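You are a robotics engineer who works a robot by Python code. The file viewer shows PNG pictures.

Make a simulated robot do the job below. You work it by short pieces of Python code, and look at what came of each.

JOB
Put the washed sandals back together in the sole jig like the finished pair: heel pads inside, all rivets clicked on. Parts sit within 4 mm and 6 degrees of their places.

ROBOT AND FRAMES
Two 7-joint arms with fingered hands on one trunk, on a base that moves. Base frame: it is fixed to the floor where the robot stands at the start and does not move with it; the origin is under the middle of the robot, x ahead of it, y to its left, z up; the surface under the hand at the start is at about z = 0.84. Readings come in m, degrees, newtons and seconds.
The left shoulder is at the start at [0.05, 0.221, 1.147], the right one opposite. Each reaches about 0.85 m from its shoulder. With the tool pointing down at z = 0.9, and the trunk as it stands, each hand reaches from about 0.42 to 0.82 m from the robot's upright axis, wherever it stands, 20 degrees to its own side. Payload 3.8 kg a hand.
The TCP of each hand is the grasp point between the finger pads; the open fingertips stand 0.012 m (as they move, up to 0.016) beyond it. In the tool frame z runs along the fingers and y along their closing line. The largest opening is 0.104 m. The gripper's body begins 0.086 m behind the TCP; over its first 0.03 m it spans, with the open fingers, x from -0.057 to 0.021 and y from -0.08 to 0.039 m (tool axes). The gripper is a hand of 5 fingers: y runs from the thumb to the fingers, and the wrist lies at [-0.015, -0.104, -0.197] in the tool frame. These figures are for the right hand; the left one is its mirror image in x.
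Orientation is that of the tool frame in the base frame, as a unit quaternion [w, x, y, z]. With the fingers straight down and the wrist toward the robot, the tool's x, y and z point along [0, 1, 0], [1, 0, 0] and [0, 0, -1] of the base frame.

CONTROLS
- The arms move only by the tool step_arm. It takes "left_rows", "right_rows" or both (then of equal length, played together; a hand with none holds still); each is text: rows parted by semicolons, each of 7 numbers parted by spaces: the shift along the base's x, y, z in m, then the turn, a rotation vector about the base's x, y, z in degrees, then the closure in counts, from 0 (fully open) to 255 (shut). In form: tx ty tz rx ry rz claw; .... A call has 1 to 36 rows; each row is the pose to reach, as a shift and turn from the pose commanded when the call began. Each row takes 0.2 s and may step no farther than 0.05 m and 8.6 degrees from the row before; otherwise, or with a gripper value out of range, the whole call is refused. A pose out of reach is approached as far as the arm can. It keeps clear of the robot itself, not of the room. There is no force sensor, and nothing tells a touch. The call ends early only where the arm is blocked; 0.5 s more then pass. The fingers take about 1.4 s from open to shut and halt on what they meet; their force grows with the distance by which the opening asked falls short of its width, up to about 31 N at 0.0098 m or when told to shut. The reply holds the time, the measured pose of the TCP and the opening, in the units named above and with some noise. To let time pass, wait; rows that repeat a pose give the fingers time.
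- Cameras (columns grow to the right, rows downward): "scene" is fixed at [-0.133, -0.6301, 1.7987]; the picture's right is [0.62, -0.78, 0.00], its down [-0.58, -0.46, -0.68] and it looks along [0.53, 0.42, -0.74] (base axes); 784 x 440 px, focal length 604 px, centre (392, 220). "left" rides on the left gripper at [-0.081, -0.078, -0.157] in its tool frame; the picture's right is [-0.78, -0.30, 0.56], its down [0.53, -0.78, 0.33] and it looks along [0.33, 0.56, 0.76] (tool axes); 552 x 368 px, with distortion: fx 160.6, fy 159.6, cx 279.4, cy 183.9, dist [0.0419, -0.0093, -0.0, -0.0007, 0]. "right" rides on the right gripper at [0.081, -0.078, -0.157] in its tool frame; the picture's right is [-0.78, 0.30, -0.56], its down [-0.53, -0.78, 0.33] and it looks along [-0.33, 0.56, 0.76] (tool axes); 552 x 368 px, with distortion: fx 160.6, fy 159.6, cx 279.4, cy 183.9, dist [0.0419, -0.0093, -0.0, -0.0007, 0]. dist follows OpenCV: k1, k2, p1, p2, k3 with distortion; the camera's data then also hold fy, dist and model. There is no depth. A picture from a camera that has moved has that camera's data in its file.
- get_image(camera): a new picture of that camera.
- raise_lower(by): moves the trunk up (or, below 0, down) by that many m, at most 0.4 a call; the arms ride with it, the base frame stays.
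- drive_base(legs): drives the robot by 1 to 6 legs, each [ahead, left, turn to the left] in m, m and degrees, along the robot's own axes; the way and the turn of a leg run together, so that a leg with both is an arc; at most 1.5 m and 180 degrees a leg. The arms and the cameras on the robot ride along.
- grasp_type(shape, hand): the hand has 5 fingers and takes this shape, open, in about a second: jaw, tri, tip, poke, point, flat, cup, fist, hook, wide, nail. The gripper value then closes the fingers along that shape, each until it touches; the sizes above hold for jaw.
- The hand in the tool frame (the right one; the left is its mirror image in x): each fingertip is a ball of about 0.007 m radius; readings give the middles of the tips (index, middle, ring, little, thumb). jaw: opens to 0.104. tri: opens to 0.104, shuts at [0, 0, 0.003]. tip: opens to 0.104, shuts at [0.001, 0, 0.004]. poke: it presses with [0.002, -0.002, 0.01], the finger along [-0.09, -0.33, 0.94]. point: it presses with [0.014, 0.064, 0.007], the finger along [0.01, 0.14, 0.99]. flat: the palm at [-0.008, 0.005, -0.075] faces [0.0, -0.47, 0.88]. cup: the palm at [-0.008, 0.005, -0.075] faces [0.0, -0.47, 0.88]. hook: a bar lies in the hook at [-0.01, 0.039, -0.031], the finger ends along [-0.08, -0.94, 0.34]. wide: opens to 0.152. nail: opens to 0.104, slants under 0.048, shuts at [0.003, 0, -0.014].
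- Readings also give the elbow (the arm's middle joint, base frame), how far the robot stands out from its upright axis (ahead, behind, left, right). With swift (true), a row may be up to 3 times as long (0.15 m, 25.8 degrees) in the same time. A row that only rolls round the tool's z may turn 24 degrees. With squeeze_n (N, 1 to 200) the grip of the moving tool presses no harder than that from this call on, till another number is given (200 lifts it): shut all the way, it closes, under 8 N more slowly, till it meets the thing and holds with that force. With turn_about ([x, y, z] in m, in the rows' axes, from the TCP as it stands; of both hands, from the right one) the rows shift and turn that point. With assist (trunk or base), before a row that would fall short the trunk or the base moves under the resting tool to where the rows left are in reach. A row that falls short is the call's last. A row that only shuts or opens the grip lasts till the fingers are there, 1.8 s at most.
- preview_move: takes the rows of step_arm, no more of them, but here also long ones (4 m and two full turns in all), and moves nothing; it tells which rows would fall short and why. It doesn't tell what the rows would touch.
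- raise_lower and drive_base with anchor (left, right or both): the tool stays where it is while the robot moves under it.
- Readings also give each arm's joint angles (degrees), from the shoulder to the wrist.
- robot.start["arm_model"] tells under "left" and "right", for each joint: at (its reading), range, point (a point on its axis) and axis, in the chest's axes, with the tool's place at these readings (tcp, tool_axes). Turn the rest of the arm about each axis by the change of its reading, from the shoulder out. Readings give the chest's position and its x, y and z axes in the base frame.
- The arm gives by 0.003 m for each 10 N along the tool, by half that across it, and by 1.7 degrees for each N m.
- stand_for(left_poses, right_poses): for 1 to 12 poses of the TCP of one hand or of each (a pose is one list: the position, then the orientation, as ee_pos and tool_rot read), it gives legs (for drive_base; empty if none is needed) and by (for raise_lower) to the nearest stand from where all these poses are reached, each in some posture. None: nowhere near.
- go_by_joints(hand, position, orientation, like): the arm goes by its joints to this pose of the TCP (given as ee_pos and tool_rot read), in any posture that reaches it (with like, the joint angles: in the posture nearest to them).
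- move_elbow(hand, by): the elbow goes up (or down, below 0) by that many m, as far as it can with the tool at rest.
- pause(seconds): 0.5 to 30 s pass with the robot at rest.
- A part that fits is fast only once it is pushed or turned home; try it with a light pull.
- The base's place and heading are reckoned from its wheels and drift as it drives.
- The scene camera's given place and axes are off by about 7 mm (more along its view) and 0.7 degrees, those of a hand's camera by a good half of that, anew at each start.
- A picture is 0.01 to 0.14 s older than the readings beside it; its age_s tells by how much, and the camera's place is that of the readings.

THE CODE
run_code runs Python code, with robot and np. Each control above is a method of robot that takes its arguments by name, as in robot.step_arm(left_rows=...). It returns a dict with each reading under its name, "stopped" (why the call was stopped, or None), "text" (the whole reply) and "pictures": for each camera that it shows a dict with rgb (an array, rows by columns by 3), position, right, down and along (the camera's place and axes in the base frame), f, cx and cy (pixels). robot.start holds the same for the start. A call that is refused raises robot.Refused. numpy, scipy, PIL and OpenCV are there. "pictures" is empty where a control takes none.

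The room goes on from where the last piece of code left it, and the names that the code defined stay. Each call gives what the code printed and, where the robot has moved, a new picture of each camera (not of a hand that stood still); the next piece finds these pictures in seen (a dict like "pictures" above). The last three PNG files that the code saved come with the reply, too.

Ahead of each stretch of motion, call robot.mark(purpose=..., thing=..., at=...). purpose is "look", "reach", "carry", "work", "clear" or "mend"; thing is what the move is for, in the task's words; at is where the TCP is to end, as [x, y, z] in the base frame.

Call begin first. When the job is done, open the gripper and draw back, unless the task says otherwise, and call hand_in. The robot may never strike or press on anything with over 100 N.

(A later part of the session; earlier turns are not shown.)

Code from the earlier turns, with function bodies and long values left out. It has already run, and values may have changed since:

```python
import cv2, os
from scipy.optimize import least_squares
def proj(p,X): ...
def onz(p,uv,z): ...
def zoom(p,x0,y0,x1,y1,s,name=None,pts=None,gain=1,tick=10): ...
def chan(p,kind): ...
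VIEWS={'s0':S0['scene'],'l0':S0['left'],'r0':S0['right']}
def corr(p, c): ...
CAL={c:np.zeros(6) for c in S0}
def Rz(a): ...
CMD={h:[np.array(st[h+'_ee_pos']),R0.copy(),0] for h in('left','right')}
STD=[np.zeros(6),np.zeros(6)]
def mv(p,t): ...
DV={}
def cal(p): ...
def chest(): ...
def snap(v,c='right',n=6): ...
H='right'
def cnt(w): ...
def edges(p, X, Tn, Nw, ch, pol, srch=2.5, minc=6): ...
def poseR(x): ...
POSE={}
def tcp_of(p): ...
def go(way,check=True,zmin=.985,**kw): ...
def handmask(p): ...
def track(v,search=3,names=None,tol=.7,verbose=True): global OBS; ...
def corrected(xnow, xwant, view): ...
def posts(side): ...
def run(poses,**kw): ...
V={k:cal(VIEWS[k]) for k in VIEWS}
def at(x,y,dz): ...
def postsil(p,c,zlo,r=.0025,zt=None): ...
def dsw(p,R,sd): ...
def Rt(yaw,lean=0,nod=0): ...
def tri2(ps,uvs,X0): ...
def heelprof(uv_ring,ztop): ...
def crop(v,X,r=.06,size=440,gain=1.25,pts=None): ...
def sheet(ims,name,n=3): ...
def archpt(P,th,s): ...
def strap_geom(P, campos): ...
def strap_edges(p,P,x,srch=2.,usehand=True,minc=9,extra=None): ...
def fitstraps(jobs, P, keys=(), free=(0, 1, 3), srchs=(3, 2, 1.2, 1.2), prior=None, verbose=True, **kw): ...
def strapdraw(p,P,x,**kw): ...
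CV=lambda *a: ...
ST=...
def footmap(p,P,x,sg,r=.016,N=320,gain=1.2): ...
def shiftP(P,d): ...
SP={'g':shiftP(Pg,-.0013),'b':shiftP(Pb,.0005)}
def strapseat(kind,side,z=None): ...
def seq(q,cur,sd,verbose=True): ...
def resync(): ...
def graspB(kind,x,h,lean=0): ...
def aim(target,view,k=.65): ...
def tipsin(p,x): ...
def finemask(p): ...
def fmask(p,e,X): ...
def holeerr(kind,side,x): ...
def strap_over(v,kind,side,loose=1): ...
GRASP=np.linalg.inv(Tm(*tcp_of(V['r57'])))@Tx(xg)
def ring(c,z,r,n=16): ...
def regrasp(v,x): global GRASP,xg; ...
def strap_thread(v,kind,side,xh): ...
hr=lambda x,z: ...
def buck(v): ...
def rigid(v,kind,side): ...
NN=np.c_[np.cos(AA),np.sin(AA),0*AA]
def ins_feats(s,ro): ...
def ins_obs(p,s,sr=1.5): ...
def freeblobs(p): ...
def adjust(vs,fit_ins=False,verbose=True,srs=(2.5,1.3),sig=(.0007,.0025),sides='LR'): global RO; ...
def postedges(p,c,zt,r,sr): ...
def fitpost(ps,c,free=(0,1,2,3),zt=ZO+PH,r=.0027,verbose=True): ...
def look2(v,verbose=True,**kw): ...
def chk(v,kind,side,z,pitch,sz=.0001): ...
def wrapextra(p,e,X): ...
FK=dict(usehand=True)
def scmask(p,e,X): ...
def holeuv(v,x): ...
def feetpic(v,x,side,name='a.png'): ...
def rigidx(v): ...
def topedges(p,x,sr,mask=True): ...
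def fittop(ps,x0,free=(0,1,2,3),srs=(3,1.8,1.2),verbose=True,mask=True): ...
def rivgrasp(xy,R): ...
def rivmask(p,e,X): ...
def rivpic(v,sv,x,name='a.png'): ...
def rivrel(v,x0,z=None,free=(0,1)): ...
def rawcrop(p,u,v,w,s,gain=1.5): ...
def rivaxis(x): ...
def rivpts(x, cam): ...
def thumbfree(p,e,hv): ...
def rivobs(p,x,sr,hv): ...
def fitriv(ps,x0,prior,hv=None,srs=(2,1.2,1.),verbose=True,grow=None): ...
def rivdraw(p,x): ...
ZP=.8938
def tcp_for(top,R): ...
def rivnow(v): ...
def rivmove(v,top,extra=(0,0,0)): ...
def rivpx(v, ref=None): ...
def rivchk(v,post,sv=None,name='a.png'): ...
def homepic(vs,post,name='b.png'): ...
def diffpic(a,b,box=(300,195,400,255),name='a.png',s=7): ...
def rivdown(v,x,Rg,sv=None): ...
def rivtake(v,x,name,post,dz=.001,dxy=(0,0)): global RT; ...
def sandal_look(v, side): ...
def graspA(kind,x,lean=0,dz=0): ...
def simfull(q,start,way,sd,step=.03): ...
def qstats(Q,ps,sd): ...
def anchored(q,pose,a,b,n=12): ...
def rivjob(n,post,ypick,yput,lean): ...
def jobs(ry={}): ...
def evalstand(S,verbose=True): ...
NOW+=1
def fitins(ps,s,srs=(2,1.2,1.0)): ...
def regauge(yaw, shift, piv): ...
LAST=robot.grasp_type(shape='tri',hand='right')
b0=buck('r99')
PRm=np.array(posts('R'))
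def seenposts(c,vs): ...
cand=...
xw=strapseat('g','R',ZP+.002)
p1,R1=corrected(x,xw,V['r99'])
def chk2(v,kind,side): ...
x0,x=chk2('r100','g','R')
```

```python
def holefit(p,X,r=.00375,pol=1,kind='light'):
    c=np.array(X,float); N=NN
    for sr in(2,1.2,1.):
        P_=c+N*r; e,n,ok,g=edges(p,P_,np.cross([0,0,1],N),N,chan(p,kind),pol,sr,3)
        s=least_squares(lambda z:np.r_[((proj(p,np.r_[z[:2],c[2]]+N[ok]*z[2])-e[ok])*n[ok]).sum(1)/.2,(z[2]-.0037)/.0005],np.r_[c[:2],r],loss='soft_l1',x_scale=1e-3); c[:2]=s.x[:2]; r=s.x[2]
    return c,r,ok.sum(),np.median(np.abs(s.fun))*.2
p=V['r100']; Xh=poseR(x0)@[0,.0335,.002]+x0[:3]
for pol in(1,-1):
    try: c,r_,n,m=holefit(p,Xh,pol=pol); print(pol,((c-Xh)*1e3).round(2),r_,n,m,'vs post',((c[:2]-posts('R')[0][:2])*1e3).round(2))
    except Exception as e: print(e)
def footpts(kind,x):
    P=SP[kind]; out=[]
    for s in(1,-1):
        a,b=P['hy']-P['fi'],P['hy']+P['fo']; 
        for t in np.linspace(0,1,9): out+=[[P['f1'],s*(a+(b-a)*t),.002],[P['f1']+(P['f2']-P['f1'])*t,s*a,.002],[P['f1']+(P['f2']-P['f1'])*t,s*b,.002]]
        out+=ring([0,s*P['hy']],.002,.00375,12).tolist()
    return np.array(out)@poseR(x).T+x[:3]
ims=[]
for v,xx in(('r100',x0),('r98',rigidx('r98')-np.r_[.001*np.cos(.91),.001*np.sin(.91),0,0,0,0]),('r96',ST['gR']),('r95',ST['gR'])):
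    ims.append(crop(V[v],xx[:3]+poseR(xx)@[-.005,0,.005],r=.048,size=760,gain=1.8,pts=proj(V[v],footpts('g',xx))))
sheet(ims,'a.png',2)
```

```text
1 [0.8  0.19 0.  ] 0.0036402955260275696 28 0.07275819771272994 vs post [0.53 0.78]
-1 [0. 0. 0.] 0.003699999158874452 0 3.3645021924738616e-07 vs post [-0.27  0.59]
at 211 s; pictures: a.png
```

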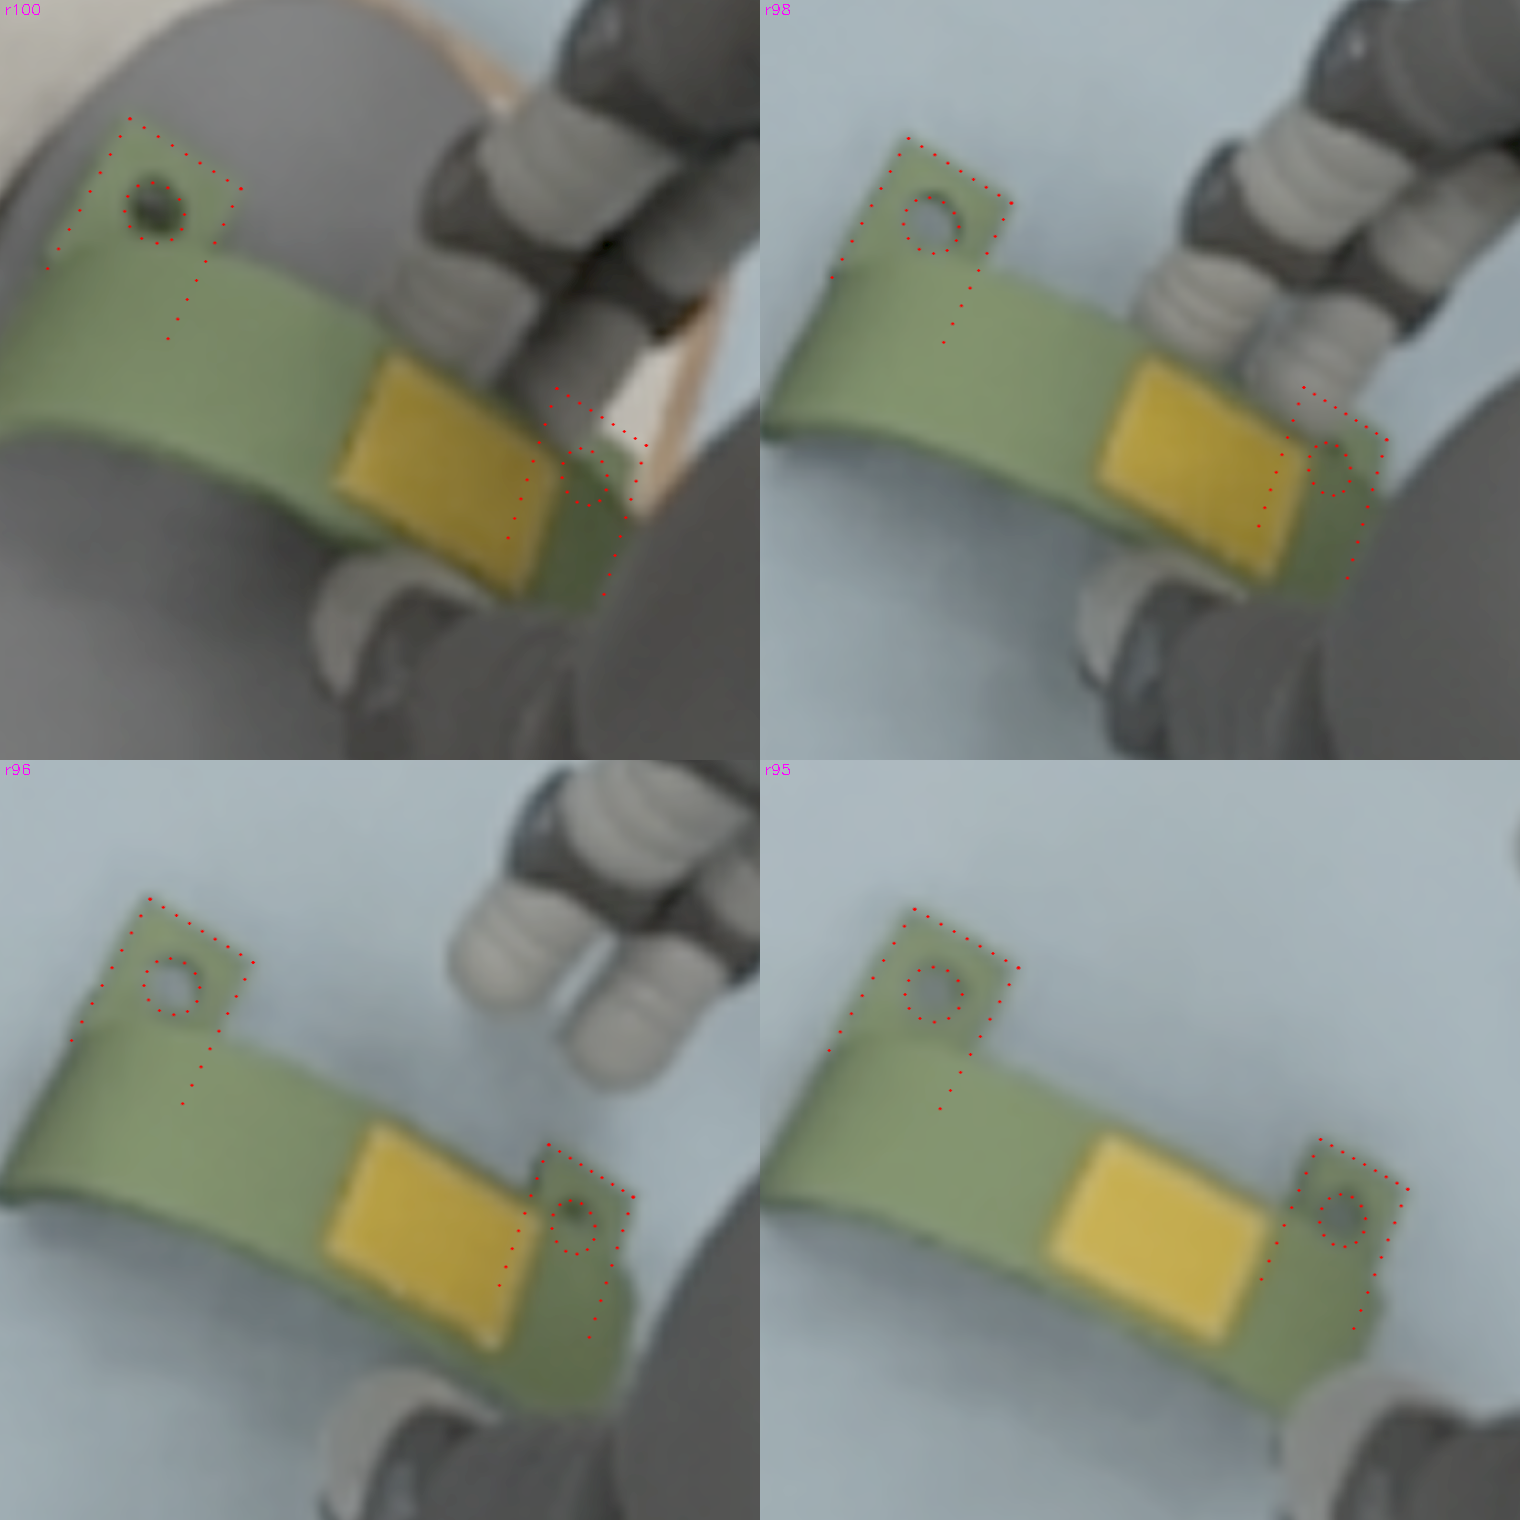

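```python
xh=x0.copy(); xh[0]+=.0005; xh[1]+=.0003; xh[3]-=np.radians(.4); regrasp('r100',xh)
def holechk(v,kind,side):
    x0=rigidx(v); p=V[v]; Xh=poseR(x0)@[0,SP[kind]['hy'],.002]+x0[:3]; c,r_,n,m=holefit(p,Xh)
    print('   left hole vs rigid',((c-Xh)[:2]*1e3).round(2),'vs post',((c[:2]-posts(side)[0 if kind=='g' else 2][:2])*1e3).round(2),round(r_*1e3,2),n,round(m,2))
xw=strapseat('g','R',ZP+.0003); p1,R1=corrected(xh,xw,V['r100'])
r=run([(p1,R1,255)])
x0,x=chk2('r101','g','R'); holechk('r101','g','R'); feetpic('r101',x0,'R')
```

```text
t 211.8 stop None pos [ 0.4438 -0.1972  0.9278] err [0.2 0.5 0.5] rot [-0.11 -0.18 -0.11] w 0.0178 psi 82.0 elbow [0.2337, -0.5251, 1.0907] q [76.1, 70.5, -65.4, 127.6, 49.8, -85.3, 72.2]
r101 rigid [[0.8, 0.2, 0.6], [0.4, 0.2, 0.7]] [ 2.76 -0.06 -0.26] buckle shift [-0.06 -0.02] w 0.0178
   fit [[-0.5, 0.4, 0.6], [0.1, 0.4, 0.7]] 3.62
   left hole vs rigid [-0.06 -0.26] vs post [ 0.69 -0.03] 3.54 28 0.02
at 212 s; pictures: scene, a.png
```

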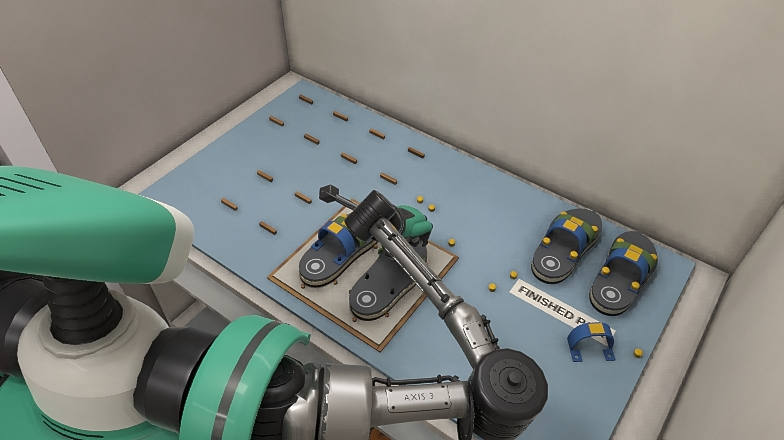

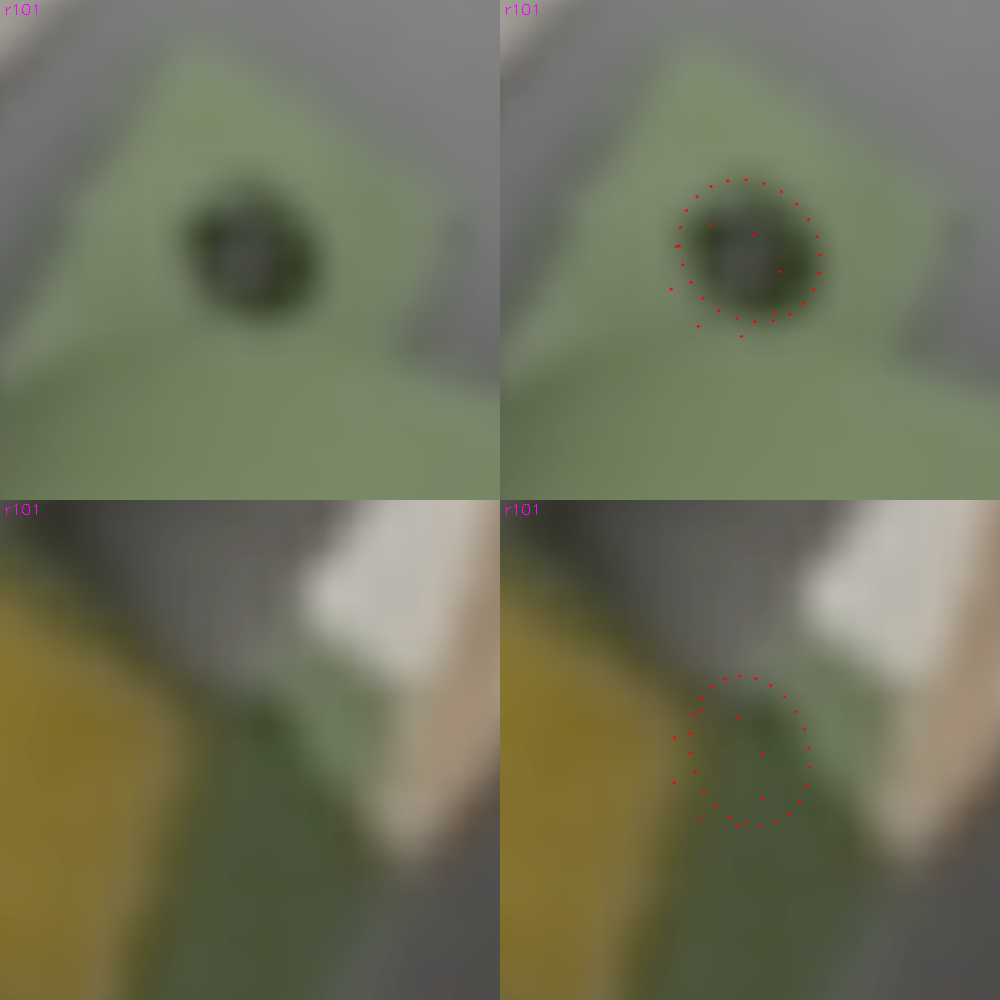

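```python
pa,Ra,_=CMD[H]
r=run([(pa+[-.0005,0,-.0008],Rz(.2)@Ra,255),(pa+[-.0005,0,-.0032],Rz(.2)@Ra,255)])
x0,x=chk2('r102','g','R'); holechk('r102','g','R'); feetpic('r102',x0,'R')
```

```text
t 212.8 stop None pos [ 0.4422 -0.197   0.9237] err [-0.9  0.7 -0.4] rot [-0.19 -0.26 -0.15] w 0.0182 psi 82.2 elbow [0.2322, -0.5233, 1.0893] q [75.5, 70.7, -65.7, 127.9, 49.1, -84.8, 72.5]
r102 rigid [[-0.3, -0.3, -3.9], [-0.7, -0.3, -3.8]] [ 2.77 -0.07 -0.42] buckle shift [-0.01  0.12] w 0.0182
   fit [[-1.8, -0.5, -3.9], [-1.9, -0.5, -3.8]] 3.0
   left hole vs rigid [ 0.95 -0.45] vs post [ 0.6  -0.71] 3.6 28 0.07
at 213 s; pictures: scene, right, a.png
```

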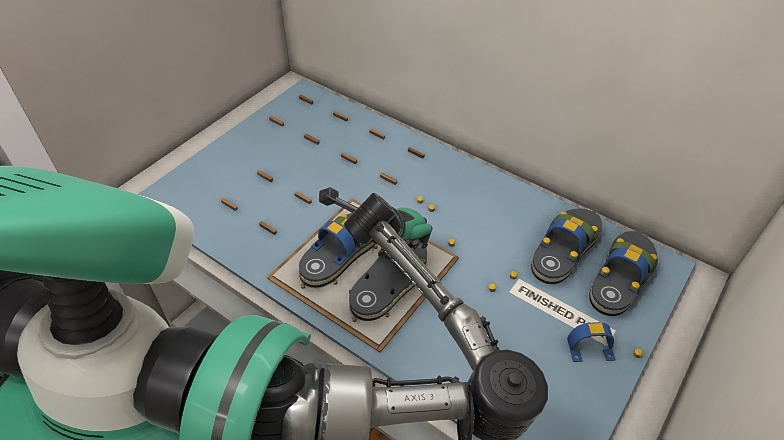

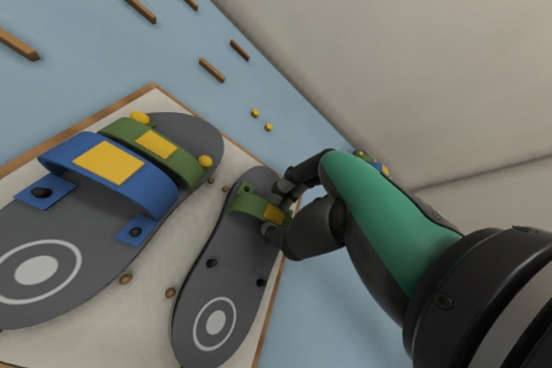

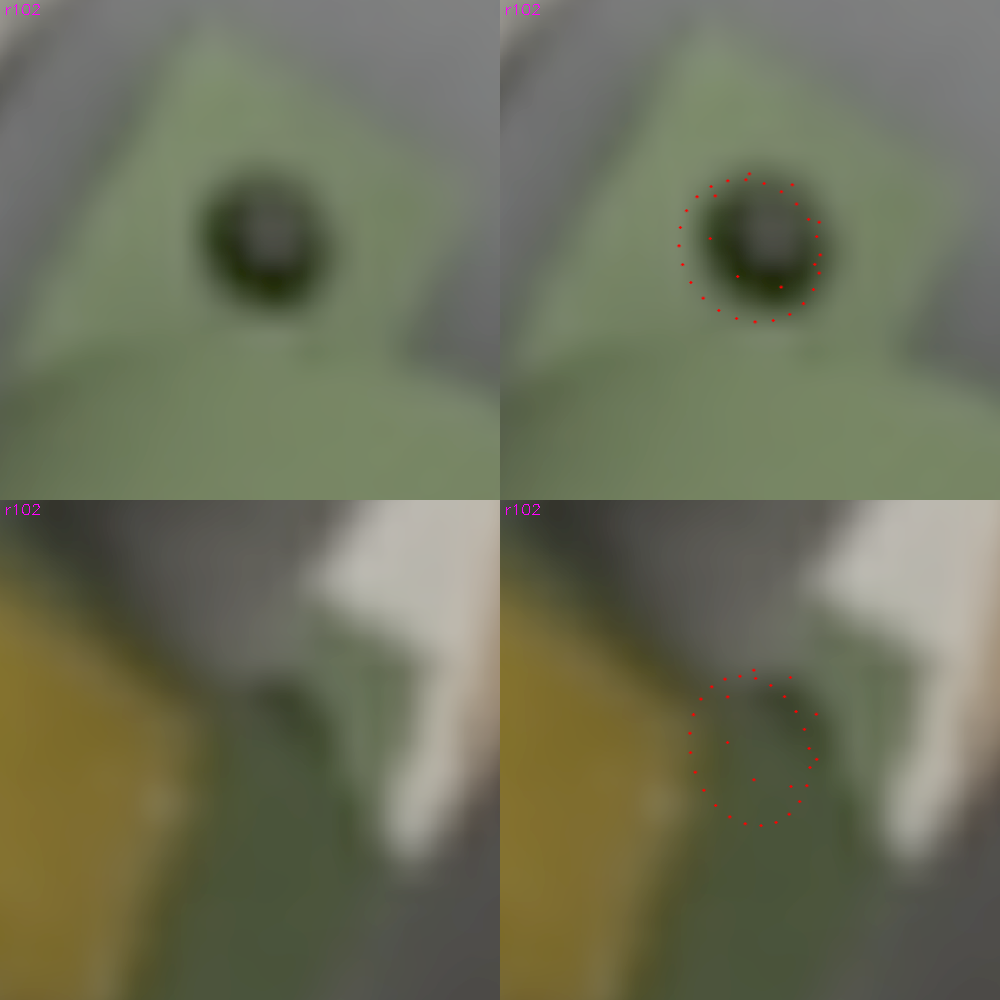

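```python
p=V['r102']
for nm,l in(('Lfoot',[.009,.0415,.002]),('Rfoot',[.009,-.0415,.002]),('Lrear',[-.033,.04,.002]),('buckle',[-.023,0,.032])):
    X=poseR(x0)@l+x0[:3]; u=proj(p,X); print(nm,u.round(1),[(proj(p,X+d)-u).round(2).tolist() for d in np.eye(3)*.001])
ims=[rawcrop(V[k],262,207,36,10,1.9) for k in('r101','r102')]
d=np.clip(128+4*(V['r102']['f32']-V['r101']['f32']),0,255).astype(np.uint8); ims.append(rawcrop(dict(V['r102'],rgb=d,f32=d.astype(np.float32)),262,207,36,10,1))
sheet(ims,'a.png',2)
print((V['r101']['tips']*1e3).round(1).tolist()); print((V['r102']['tips']*1e3).round(1).tolist())
V['s76']=cal(snap('s76','scene',10)); sheet([crop(V['s76'],x0[:3],r=.06,size=750,gain=1.5,pts=proj(V['s76'],footpts('g',x0)))],'b.png',1)
```

```text
Lfoot [243.3 179.8] [[0.37, -0.58], [-0.66, -0.46], [0.32, -0.28]]
Rfoot [292.2 211.2] [[0.2, -0.58], [-0.51, -0.36], [0.44, -0.14]]
Lrear [228.4 209.1] [[0.46, -0.75], [-0.77, -0.47], [0.3, -0.19]]
buckle [273.7 213.1] [[0.32, -0.77], [-0.7, -0.47], [0.49, -0.18]]
[[9.0, 14.9, 4.3], [-9.5, 15.0, 3.6], [-25.3, -3.8, -65.2], [-36.7, -5.2, -71.3], [0.1, -15.9, 2.6]]
[[9.0, 14.9, 4.3], [-9.5, 15.0, 3.6], [-25.3, -3.8, -65.2], [-36.7, -5.2, -71.3], [0.1, -15.9, 2.6]]
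at 213 s; pictures: a.png, b.png
```

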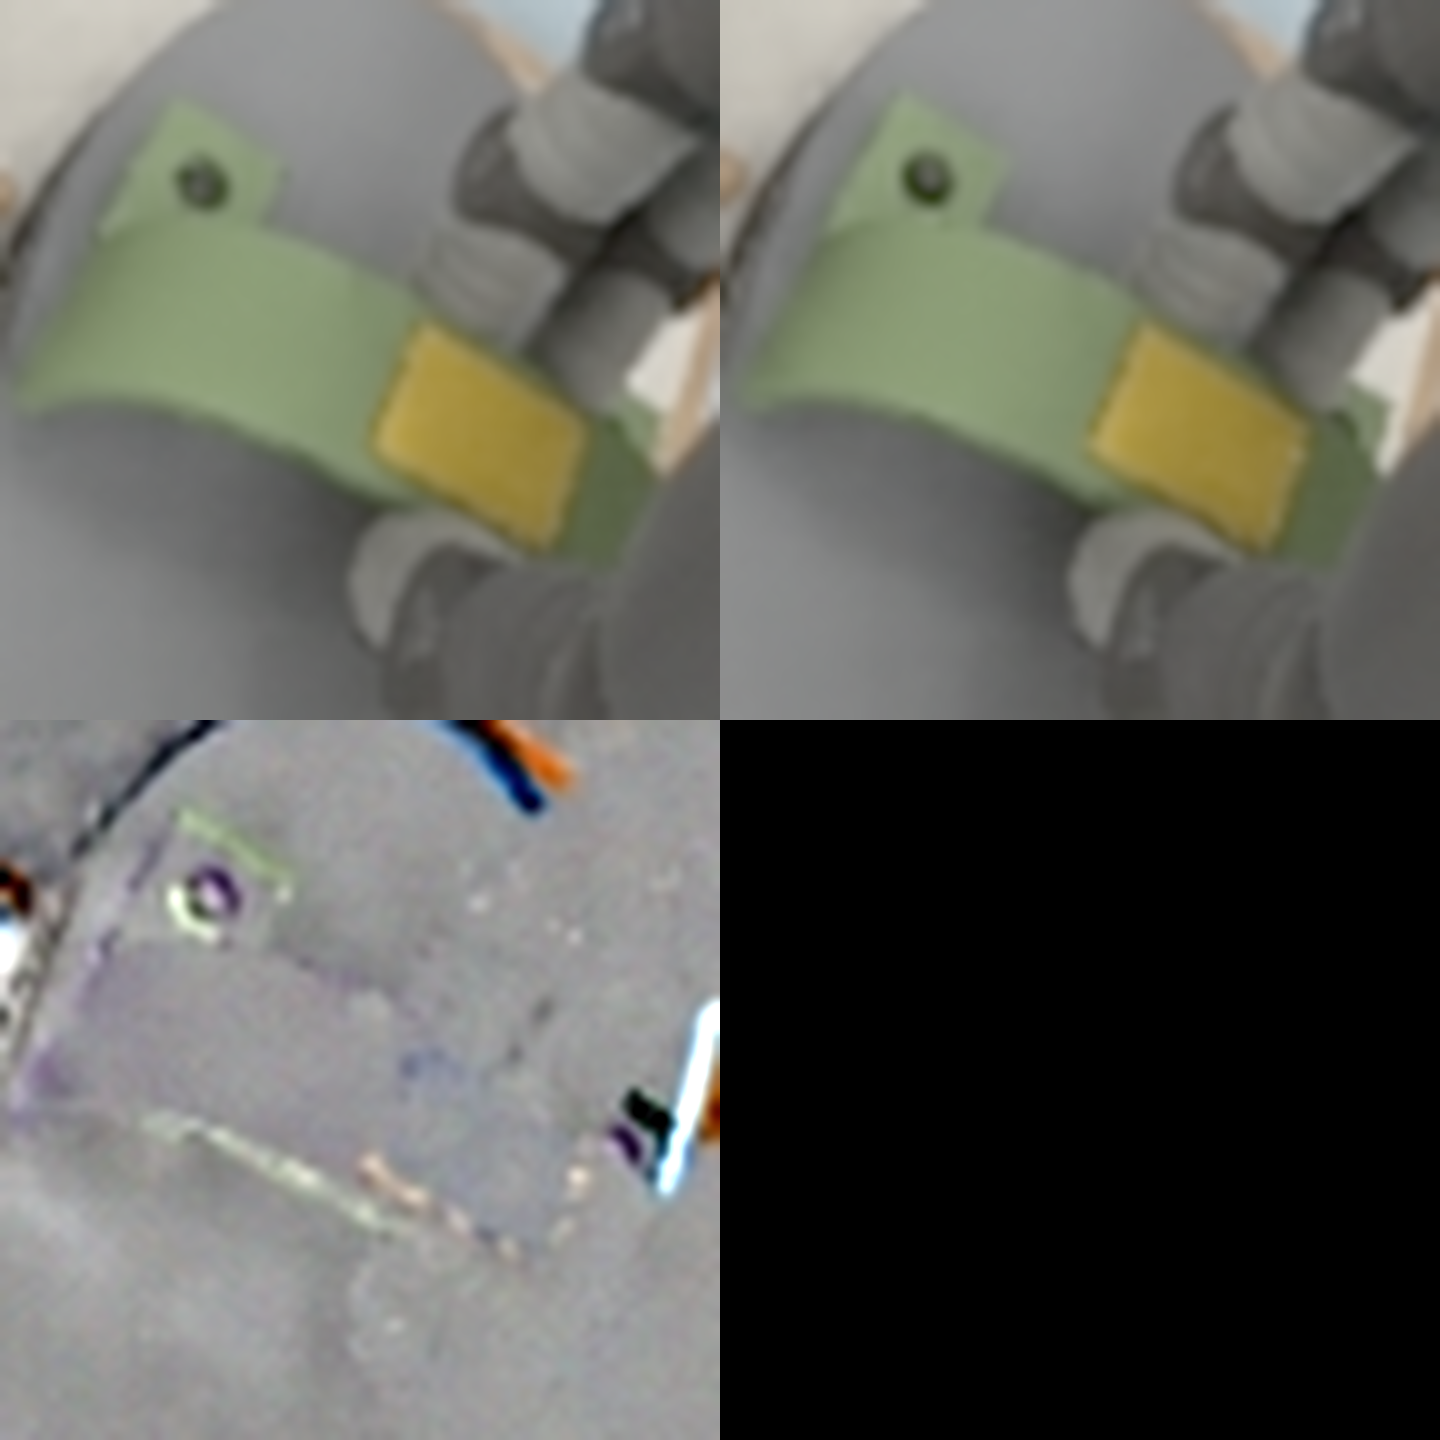

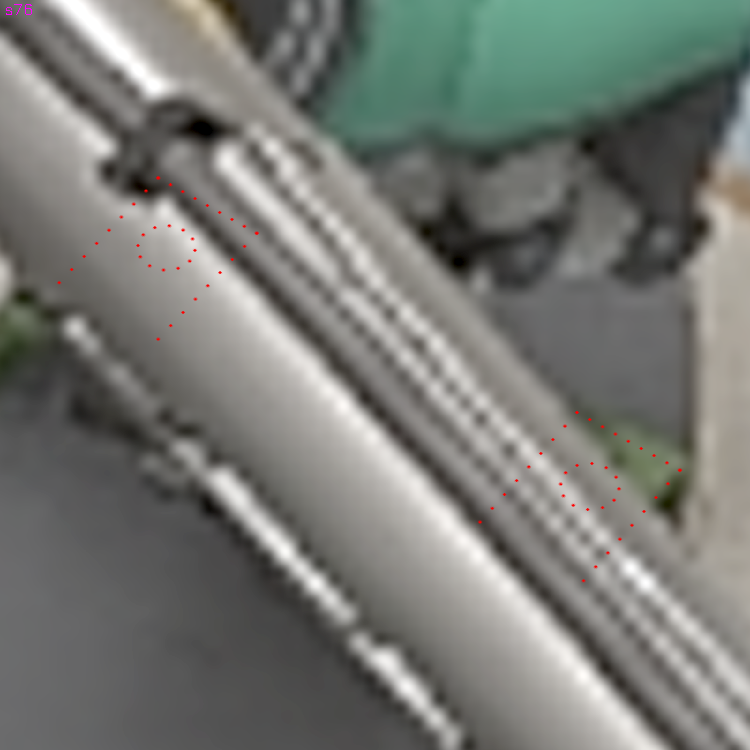

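```python
pa,Ra,_=CMD[H]
r=run([(pa+[.0008,0,-.002],Rz(.4)@Ra,255),(pa+[.0009,0,-.0047],Rz(.4)@Ra,255)])
x0,x=chk2('r103','g','R'); holechk('r103','g','R')
V['s77']=cal(snap('s77','scene',10))
sheet([rawcrop(V['r103'],262,207,36,10,1.9),crop(V['s77'],x0[:3],r=.06,size=720,gain=1.5,pts=proj(V['s77'],footpts('g',x0)))],'a.png',2)
```

```text
t 213.6 stop None pos [ 0.4447 -0.1968  0.9182] err [ 0.7  0.9 -1.2] rot [-0.28 -0.19 -0.15] w 0.0182 psi 82.3 elbow [0.2336, -0.5253, 1.0903] q [75.0, 70.7, -66.0, 127.7, 48.7, -83.9, 72.1]
r103 rigid [[0.8, 0.1, -8.1], [1.1, 0.1, -8.0]] [ 3.32 -0.08 -0.4 ] buckle shift [-0.02  0.01] w 0.0182
   fit [[-0.4, 0.5, -8.1], [0.9, 0.5, -8.0]] 4.2
   left hole vs rigid [ 0.86 -0.54] vs post [ 1.63 -0.43] 4.01 28 0.23
at 214 s; pictures: scene, right, a.png
```

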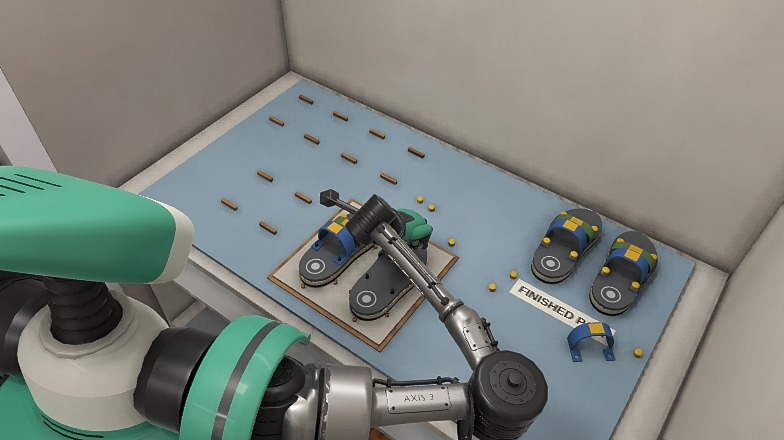

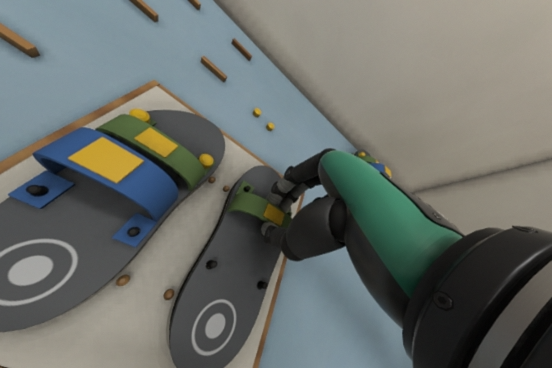

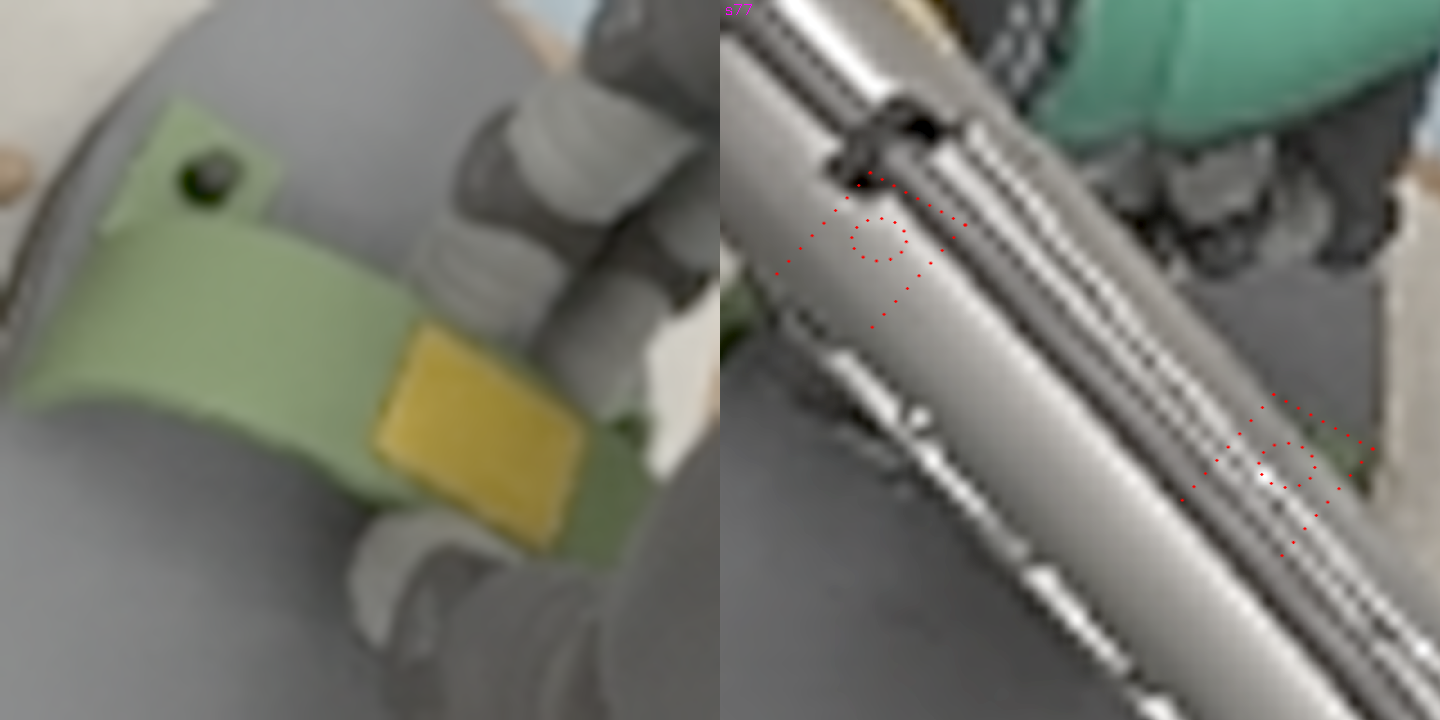

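```python
pa,Ra,_=CMD[H]
robot.mark(purpose='clear',thing='green strap of the right sandal',at=np.round(pa+[0,0,.03],3).tolist())
r=run([(pa+[-.0005,0,-.0008],Ra,255),(pa+[-.0005,0,-.0008],Ra,cnt(.03)),(pa+[-.0005,0,-.0008],Ra,cnt(.036)),(pa+[-.0005,0,-.0008],Ra,cnt(.036))])
p=look2('r104'); sheet([rawcrop(V['r104'],262,207,36,10,1.9)],'a.png',1); print((p['tips']*1e3).round(1).tolist())
pb,Rb=graspA('b',ST['bR']); pa,Ra,ga=CMD[H]
way=[(pa+[0,0,.02],Ra,ga,.015),(pa+[.01,-.03,.05],Ra,ga,.035),(pb+[-.005,.02,.06],Rb,cnt(.042)),(pb+[0,0,.025],Rb,cnt(.042),.02)]
Q,ps=simfull(LAST['right_joint angles'],(pa,Ra),way,chest()); print(qstats(Q,ps,chest()),pb)
```

```text
t 215.5 stop None pos [ 0.4445 -0.1972  0.9177] err [ 1.   0.5 -0.9] rot [-0.28 -0.19 -0.15] w 0.0353 psi 82.4 elbow [0.2294, -0.5262, 1.0884] q [74.9, 70.8, -66.0, 127.7, 48.6, -83.9, 72.2]
r104 [111, 132] ['pL_FR', 'pL_RR', 'pR_FL', 'pR_RL', 'r3', 'r4'] [-0.  -0.4 -0.7 -1.5  2.1  2. ] tcp [ 0.4425 -0.1962  0.9183] fk [ 0.4445 -0.1972  0.9177]
med 0.076  [-0.0392  0.    ]
[[8.7, 24.8, 3.7], [-8.1, 24.2, 4.1], [-25.3, -6.9, -54.3], [-36.6, -8.5, -62.8], [-0.3, -26.0, 2.3]]
{'m': np.float64(16.36450960136034), 'j': np.int64(4), 'ez': np.float64(1.0908973427591127), 'ew': np.float64(0.12386108913114013), 'ww': np.float64(0.07367462745662712), 'dmax': np.float64(0.5437774626515683), 'dmin': np.float64(0.32821929500854663), 'q': array([ 77.,  94., -70.,  69., 120., -63., -52.])} [ 0.53672181 -0.55886139  0.90354052]
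at 216 s; pictures: scene, right, a.png
```

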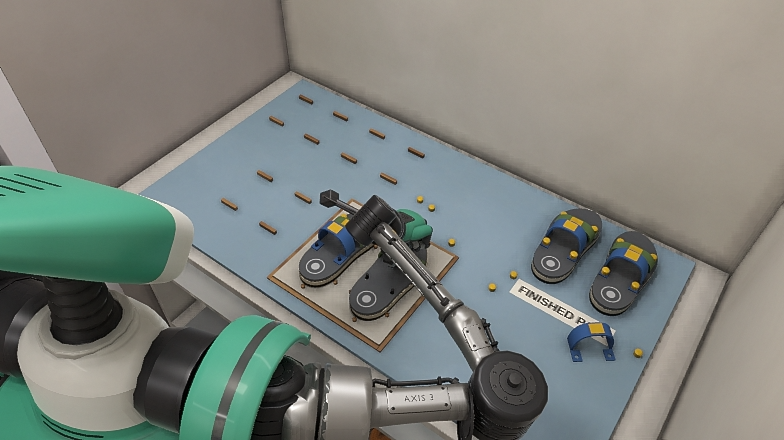

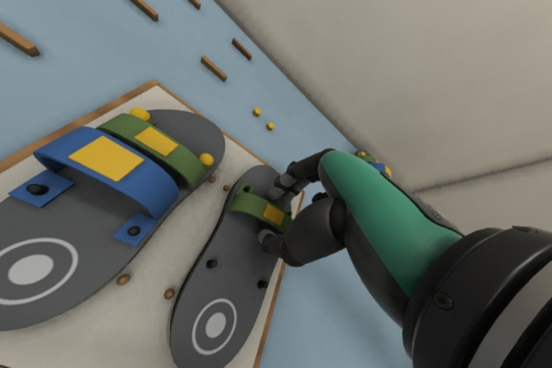

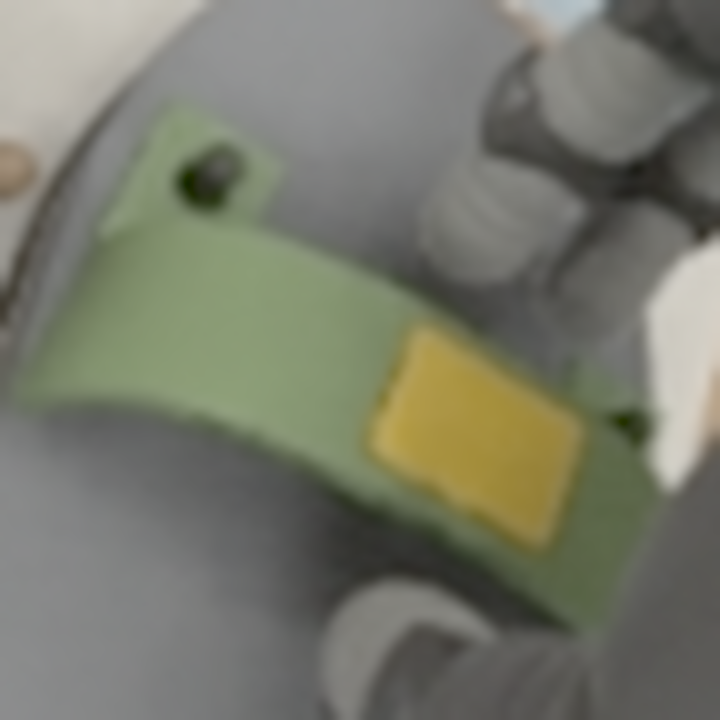

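```python
ps_=V['s77']
for uv in((728,273),(700,343),(664,436)): print(onz(ps_,np.array(uv,float),.848).round(3))
xs,_=fitstraps([([V['s73']],ST['bR'].copy())],SP['b'],free=(0,1,3),srchs=(3,2,1.2),usehand=False); print(ST['bR'])
ST['bR'][:6]=xs[0][:6]-[.0005,.0003,0,0,0,0]; KND='b'
pb,Rb=graspA('b',ST['bR'])
robot.mark(purpose='reach',thing='blue strap of the right sandal',at=np.round(pb,3).tolist())
way=[(pa+[0,0,.02],Ra,ga,.015),(pa+[.01,-.03,.05],Ra,ga,.035),(pb+[-.005,.025,.06],Rb,cnt(.044)),(pb+[0,.004,.03],Rb,cnt(.044),.02)]
r=go(way)
snap('r105'); V['r105']=cal(VIEWS['r105']); V['s78']=cal(snap('s78','scene',10)); p=V['r105']
sheet([cv2.resize(p['rgb'],None,fx=2,fy=2)],'a.png',1)
sheet([zoom(V['s78'],280,195,440,325,6,None,gain=1.3)],'b.png',1)
```

```text
[ 0.861 -0.704  0.848]
[ 0.668 -0.717  0.848]
[ 0.46  -0.733  0.848]
strap [ 0.5182 -0.5765  0.8515] [41.05  0.    0.  ] n [196] sd [0.1 0.1 2.6]
med px 0.11 {}
[ 0.51801002 -0.57634408  0.85146414  0.7202076   0.          0.        ]
t 218.7 stop None pos [ 0.5355 -0.5545  0.9311] err [-1.   0.8 -2.4] rot [-0.21  0.09  0.28] w 0.0426 psi 92.2 elbow [0.1408, -0.5903, 1.1335] q [77.2, 94.3, -69.4, 70.7, 119.6, -63.4, -50.5]
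at 219 s; pictures: scene, right, a.png, b.png
```

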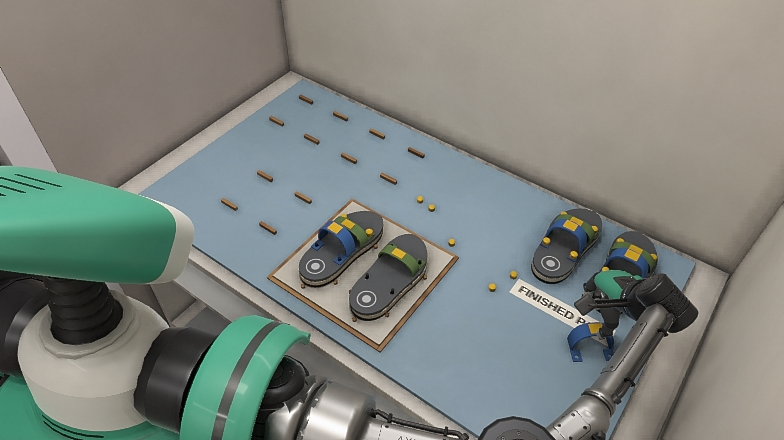

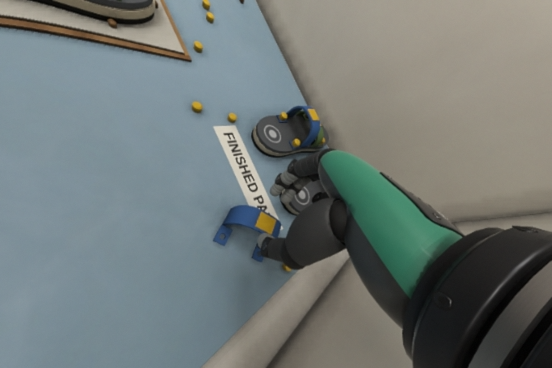

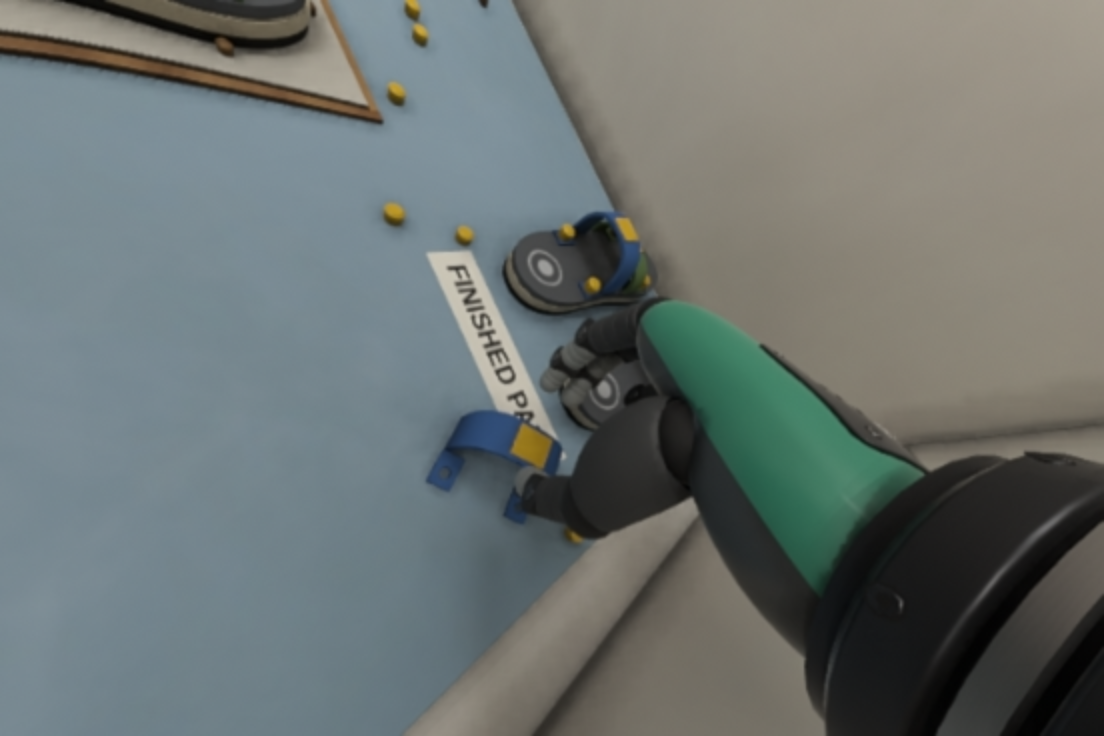

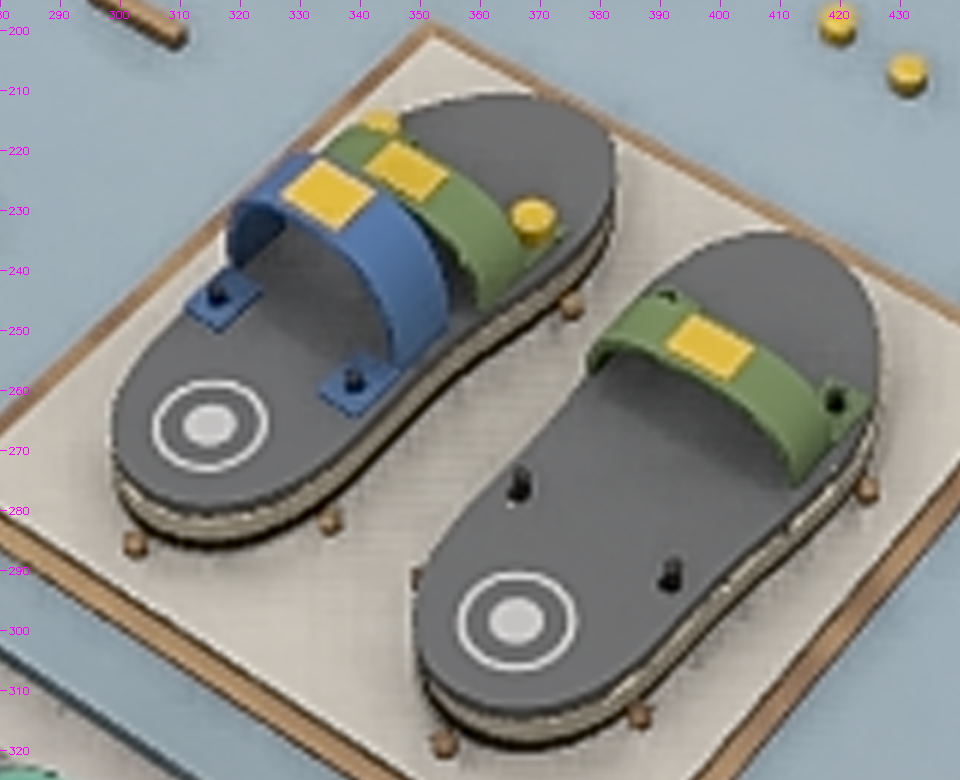

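```python
p=track('r105',search=4); V['r105']=cal(VIEWS['r105']); print(tcp_of(V['r105'])[0].round(4),VIEWS['r105']['tcp'])
praw=mv(corr(VIEWS['r105'],CAL['right']),STD[NOW])
for nm,pp_ in(('trk',V['r105']),('raw',praw)):
    xs,_=fitstraps([([pp_],ST['bR'].copy())],SP['b'],free=(0,1,3),srchs=(4,3,2,1.2),**FK); print(nm,(tipsin(pp_,xs[0])[[0,1,4]]*1e3).round(1).tolist())
    xf,_=fitstraps([([pp_],xs[0].copy())],SP['b'],free=(0,1,2,3),srchs=(2,1.2),**FK); print(nm,(tipsin(pp_,xf[0])[[0,1,4]]*1e3).round(1).tolist())
p=V['r105']; xs,_=fitstraps([([p],ST['bR'].copy())],SP['b'],free=(0,1,3),srchs=(4,3,2,1.2),**FK)
sheet([crop(p,ST['bR'][:3]+[.01,.01,.025],r=.06,size=800,gain=1.7,pts=np.vstack([strapdraw(p,SP['b'],xs[0],**FK),proj(p,footpts('b',xs[0]))])),crop(V['s78'],ST['bR'][:3]+[.01,.01,.04],r=.07,size=800,gain=1.5,pts=proj(V['s78'],p['tips'][[0,1,4]]@tcp_of(p)[1].T+tcp_of(p)[0]))],'a.png',2)
```

```text
r105 5 ['r4', 'r5', 'r6', 'r7', 'r8'] [-2.8  0.3 -0.3 -0.3  1.7  2.6]
[ 0.5335 -0.5533  0.9316] [ 0.5355 -0.5545  0.9311]
strap [ 0.5167 -0.5763  0.8515] [40.88  0.    0.  ] n [137] sd [0.1 0.1 2.7]
med px 0.17 {}
trk [[56.6, 15.1, 76.3], [57.0, -2.0, 76.5], [-1.9, 6.3, 77.8]]
strap [ 0.5166 -0.5763  0.8518] [40.83  0.    0.  ] n [137] sd [0.2 0.1 0.5 2.8]
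med px 0.17 {}
trk [[56.7, 15.1, 75.9], [57.2, -2.0, 76.1], [-1.8, 6.2, 77.4]]
strap [ 0.5195 -0.5771  0.8515] [41.1  0.   0. ] n [137] sd [0.1 0.1 3.3]
med px 0.19 {}
raw [[56.3, 15.5, 77.6], [56.7, -1.6, 77.8], [-2.2, 6.7, 79.2]]
strap [ 0.5187 -0.5771  0.8535] [41.01  0.    0.  ] n [137] sd [0.2 0.1 0.5 2.8]
med px 0.16 {}
raw [[56.8, 15.0, 75.6], [57.3, -2.1, 75.8], [-1.6, 6.2, 77.2]]
strap [ 0.5167 -0.5763  0.8515] [40.88  0.    0.  ] n [137] sd [0.1 0.1 2.7]
med px 0.17 {}
at 219 s; pictures: a.png
```

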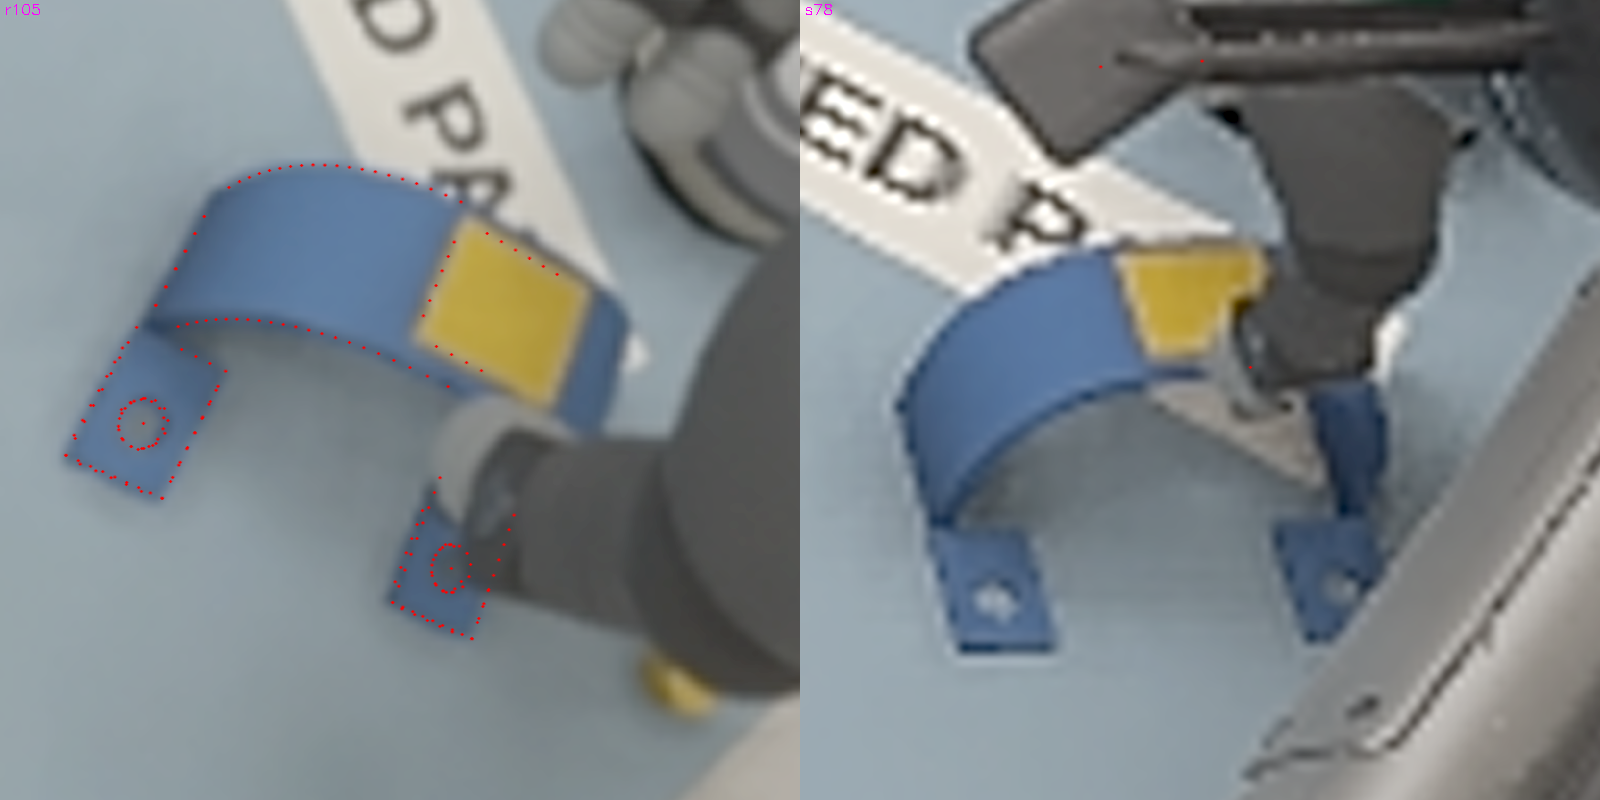

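```python
ST['bR'][:6]=xs[0][:6]; ST['bR'][2]=.8511; pb,Rb=graspA('b',ST['bR'])
biasv=tcp_of(p)[0]-p['tcp']; c=pb-biasv-[-.0003,.0005,-.0005]-[0,0,.0005]; print(c)
r=go([(c+[0,0,.01],Rb,cnt(.039),.012),(c,Rb,cnt(.035),.006)])
snap('r106'); track('r106',search=4); p=V['r106']=cal(VIEWS['r106']); V['s79']=cal(snap('s79','scene',10))
xs,_=fitstraps([([p],ST['bR'].copy())],SP['b'],free=(0,1,3),srchs=(3,2,1.2),**FK); print((tipsin(p,xs[0])[[0,1,4]]*1e3).round(1).tolist())
xf,_=fitstraps([([p],xs[0].copy())],SP['b'],free=(0,1,2,3),srchs=(2,1.2),**FK); print((tipsin(p,xf[0])[[0,1,4]]*1e3).round(1).tolist())
sheet([crop(p,ST['bR'][:3]+[.01,.01,.025],r=.06,size=800,gain=1.7,pts=np.vstack([strapdraw(p,SP['b'],xs[0],**FK),proj(p,footpts('b',xs[0]))])),crop(V['s79'],ST['bR'][:3]+[.01,.01,.04],r=.07,size=800,gain=1.5,pts=proj(V['s79'],p['tips'][[0,1,4]]@tcp_of(p)[1].T+tcp_of(p)[0]))],'a.png',2)
```

```text
[ 0.53788412 -0.56066223  0.90268757]
t 220.0 stop None pos [ 0.5377 -0.5609  0.9028] err [-0.2 -0.2  0.1] rot [-0.21  0.1  -0.27] w 0.0366 psi 96.2 elbow [0.1457, -0.5887, 1.1293] q [74.8, 93.6, -72.0, 68.9, 122.8, -59.7, -53.9]
r106 3 ['r5', 'r6', 'r7'] [-0.9 -1.7 -0.4 -1.3 -0.9  0.5]
strap [ 0.518  -0.576   0.8511] [41.03  0.    0.  ] n [119] sd [0.1 0.1 3.5]
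med px 0.16 {}
[[48.7, 7.0, 47.2], [49.8, -8.5, 49.3], [-2.0, 0.4, 47.7]]
strap [ 0.5174 -0.5761  0.8525] [40.99  0.    0.  ] n [119] sd [0.2 0.1 0.4 2.4]
med px 0.14 {}
[[49.1, 6.7, 45.8], [50.3, -8.8, 47.9], [-1.5, 0.1, 46.3]]
at 220 s; pictures: scene, right, a.png
```

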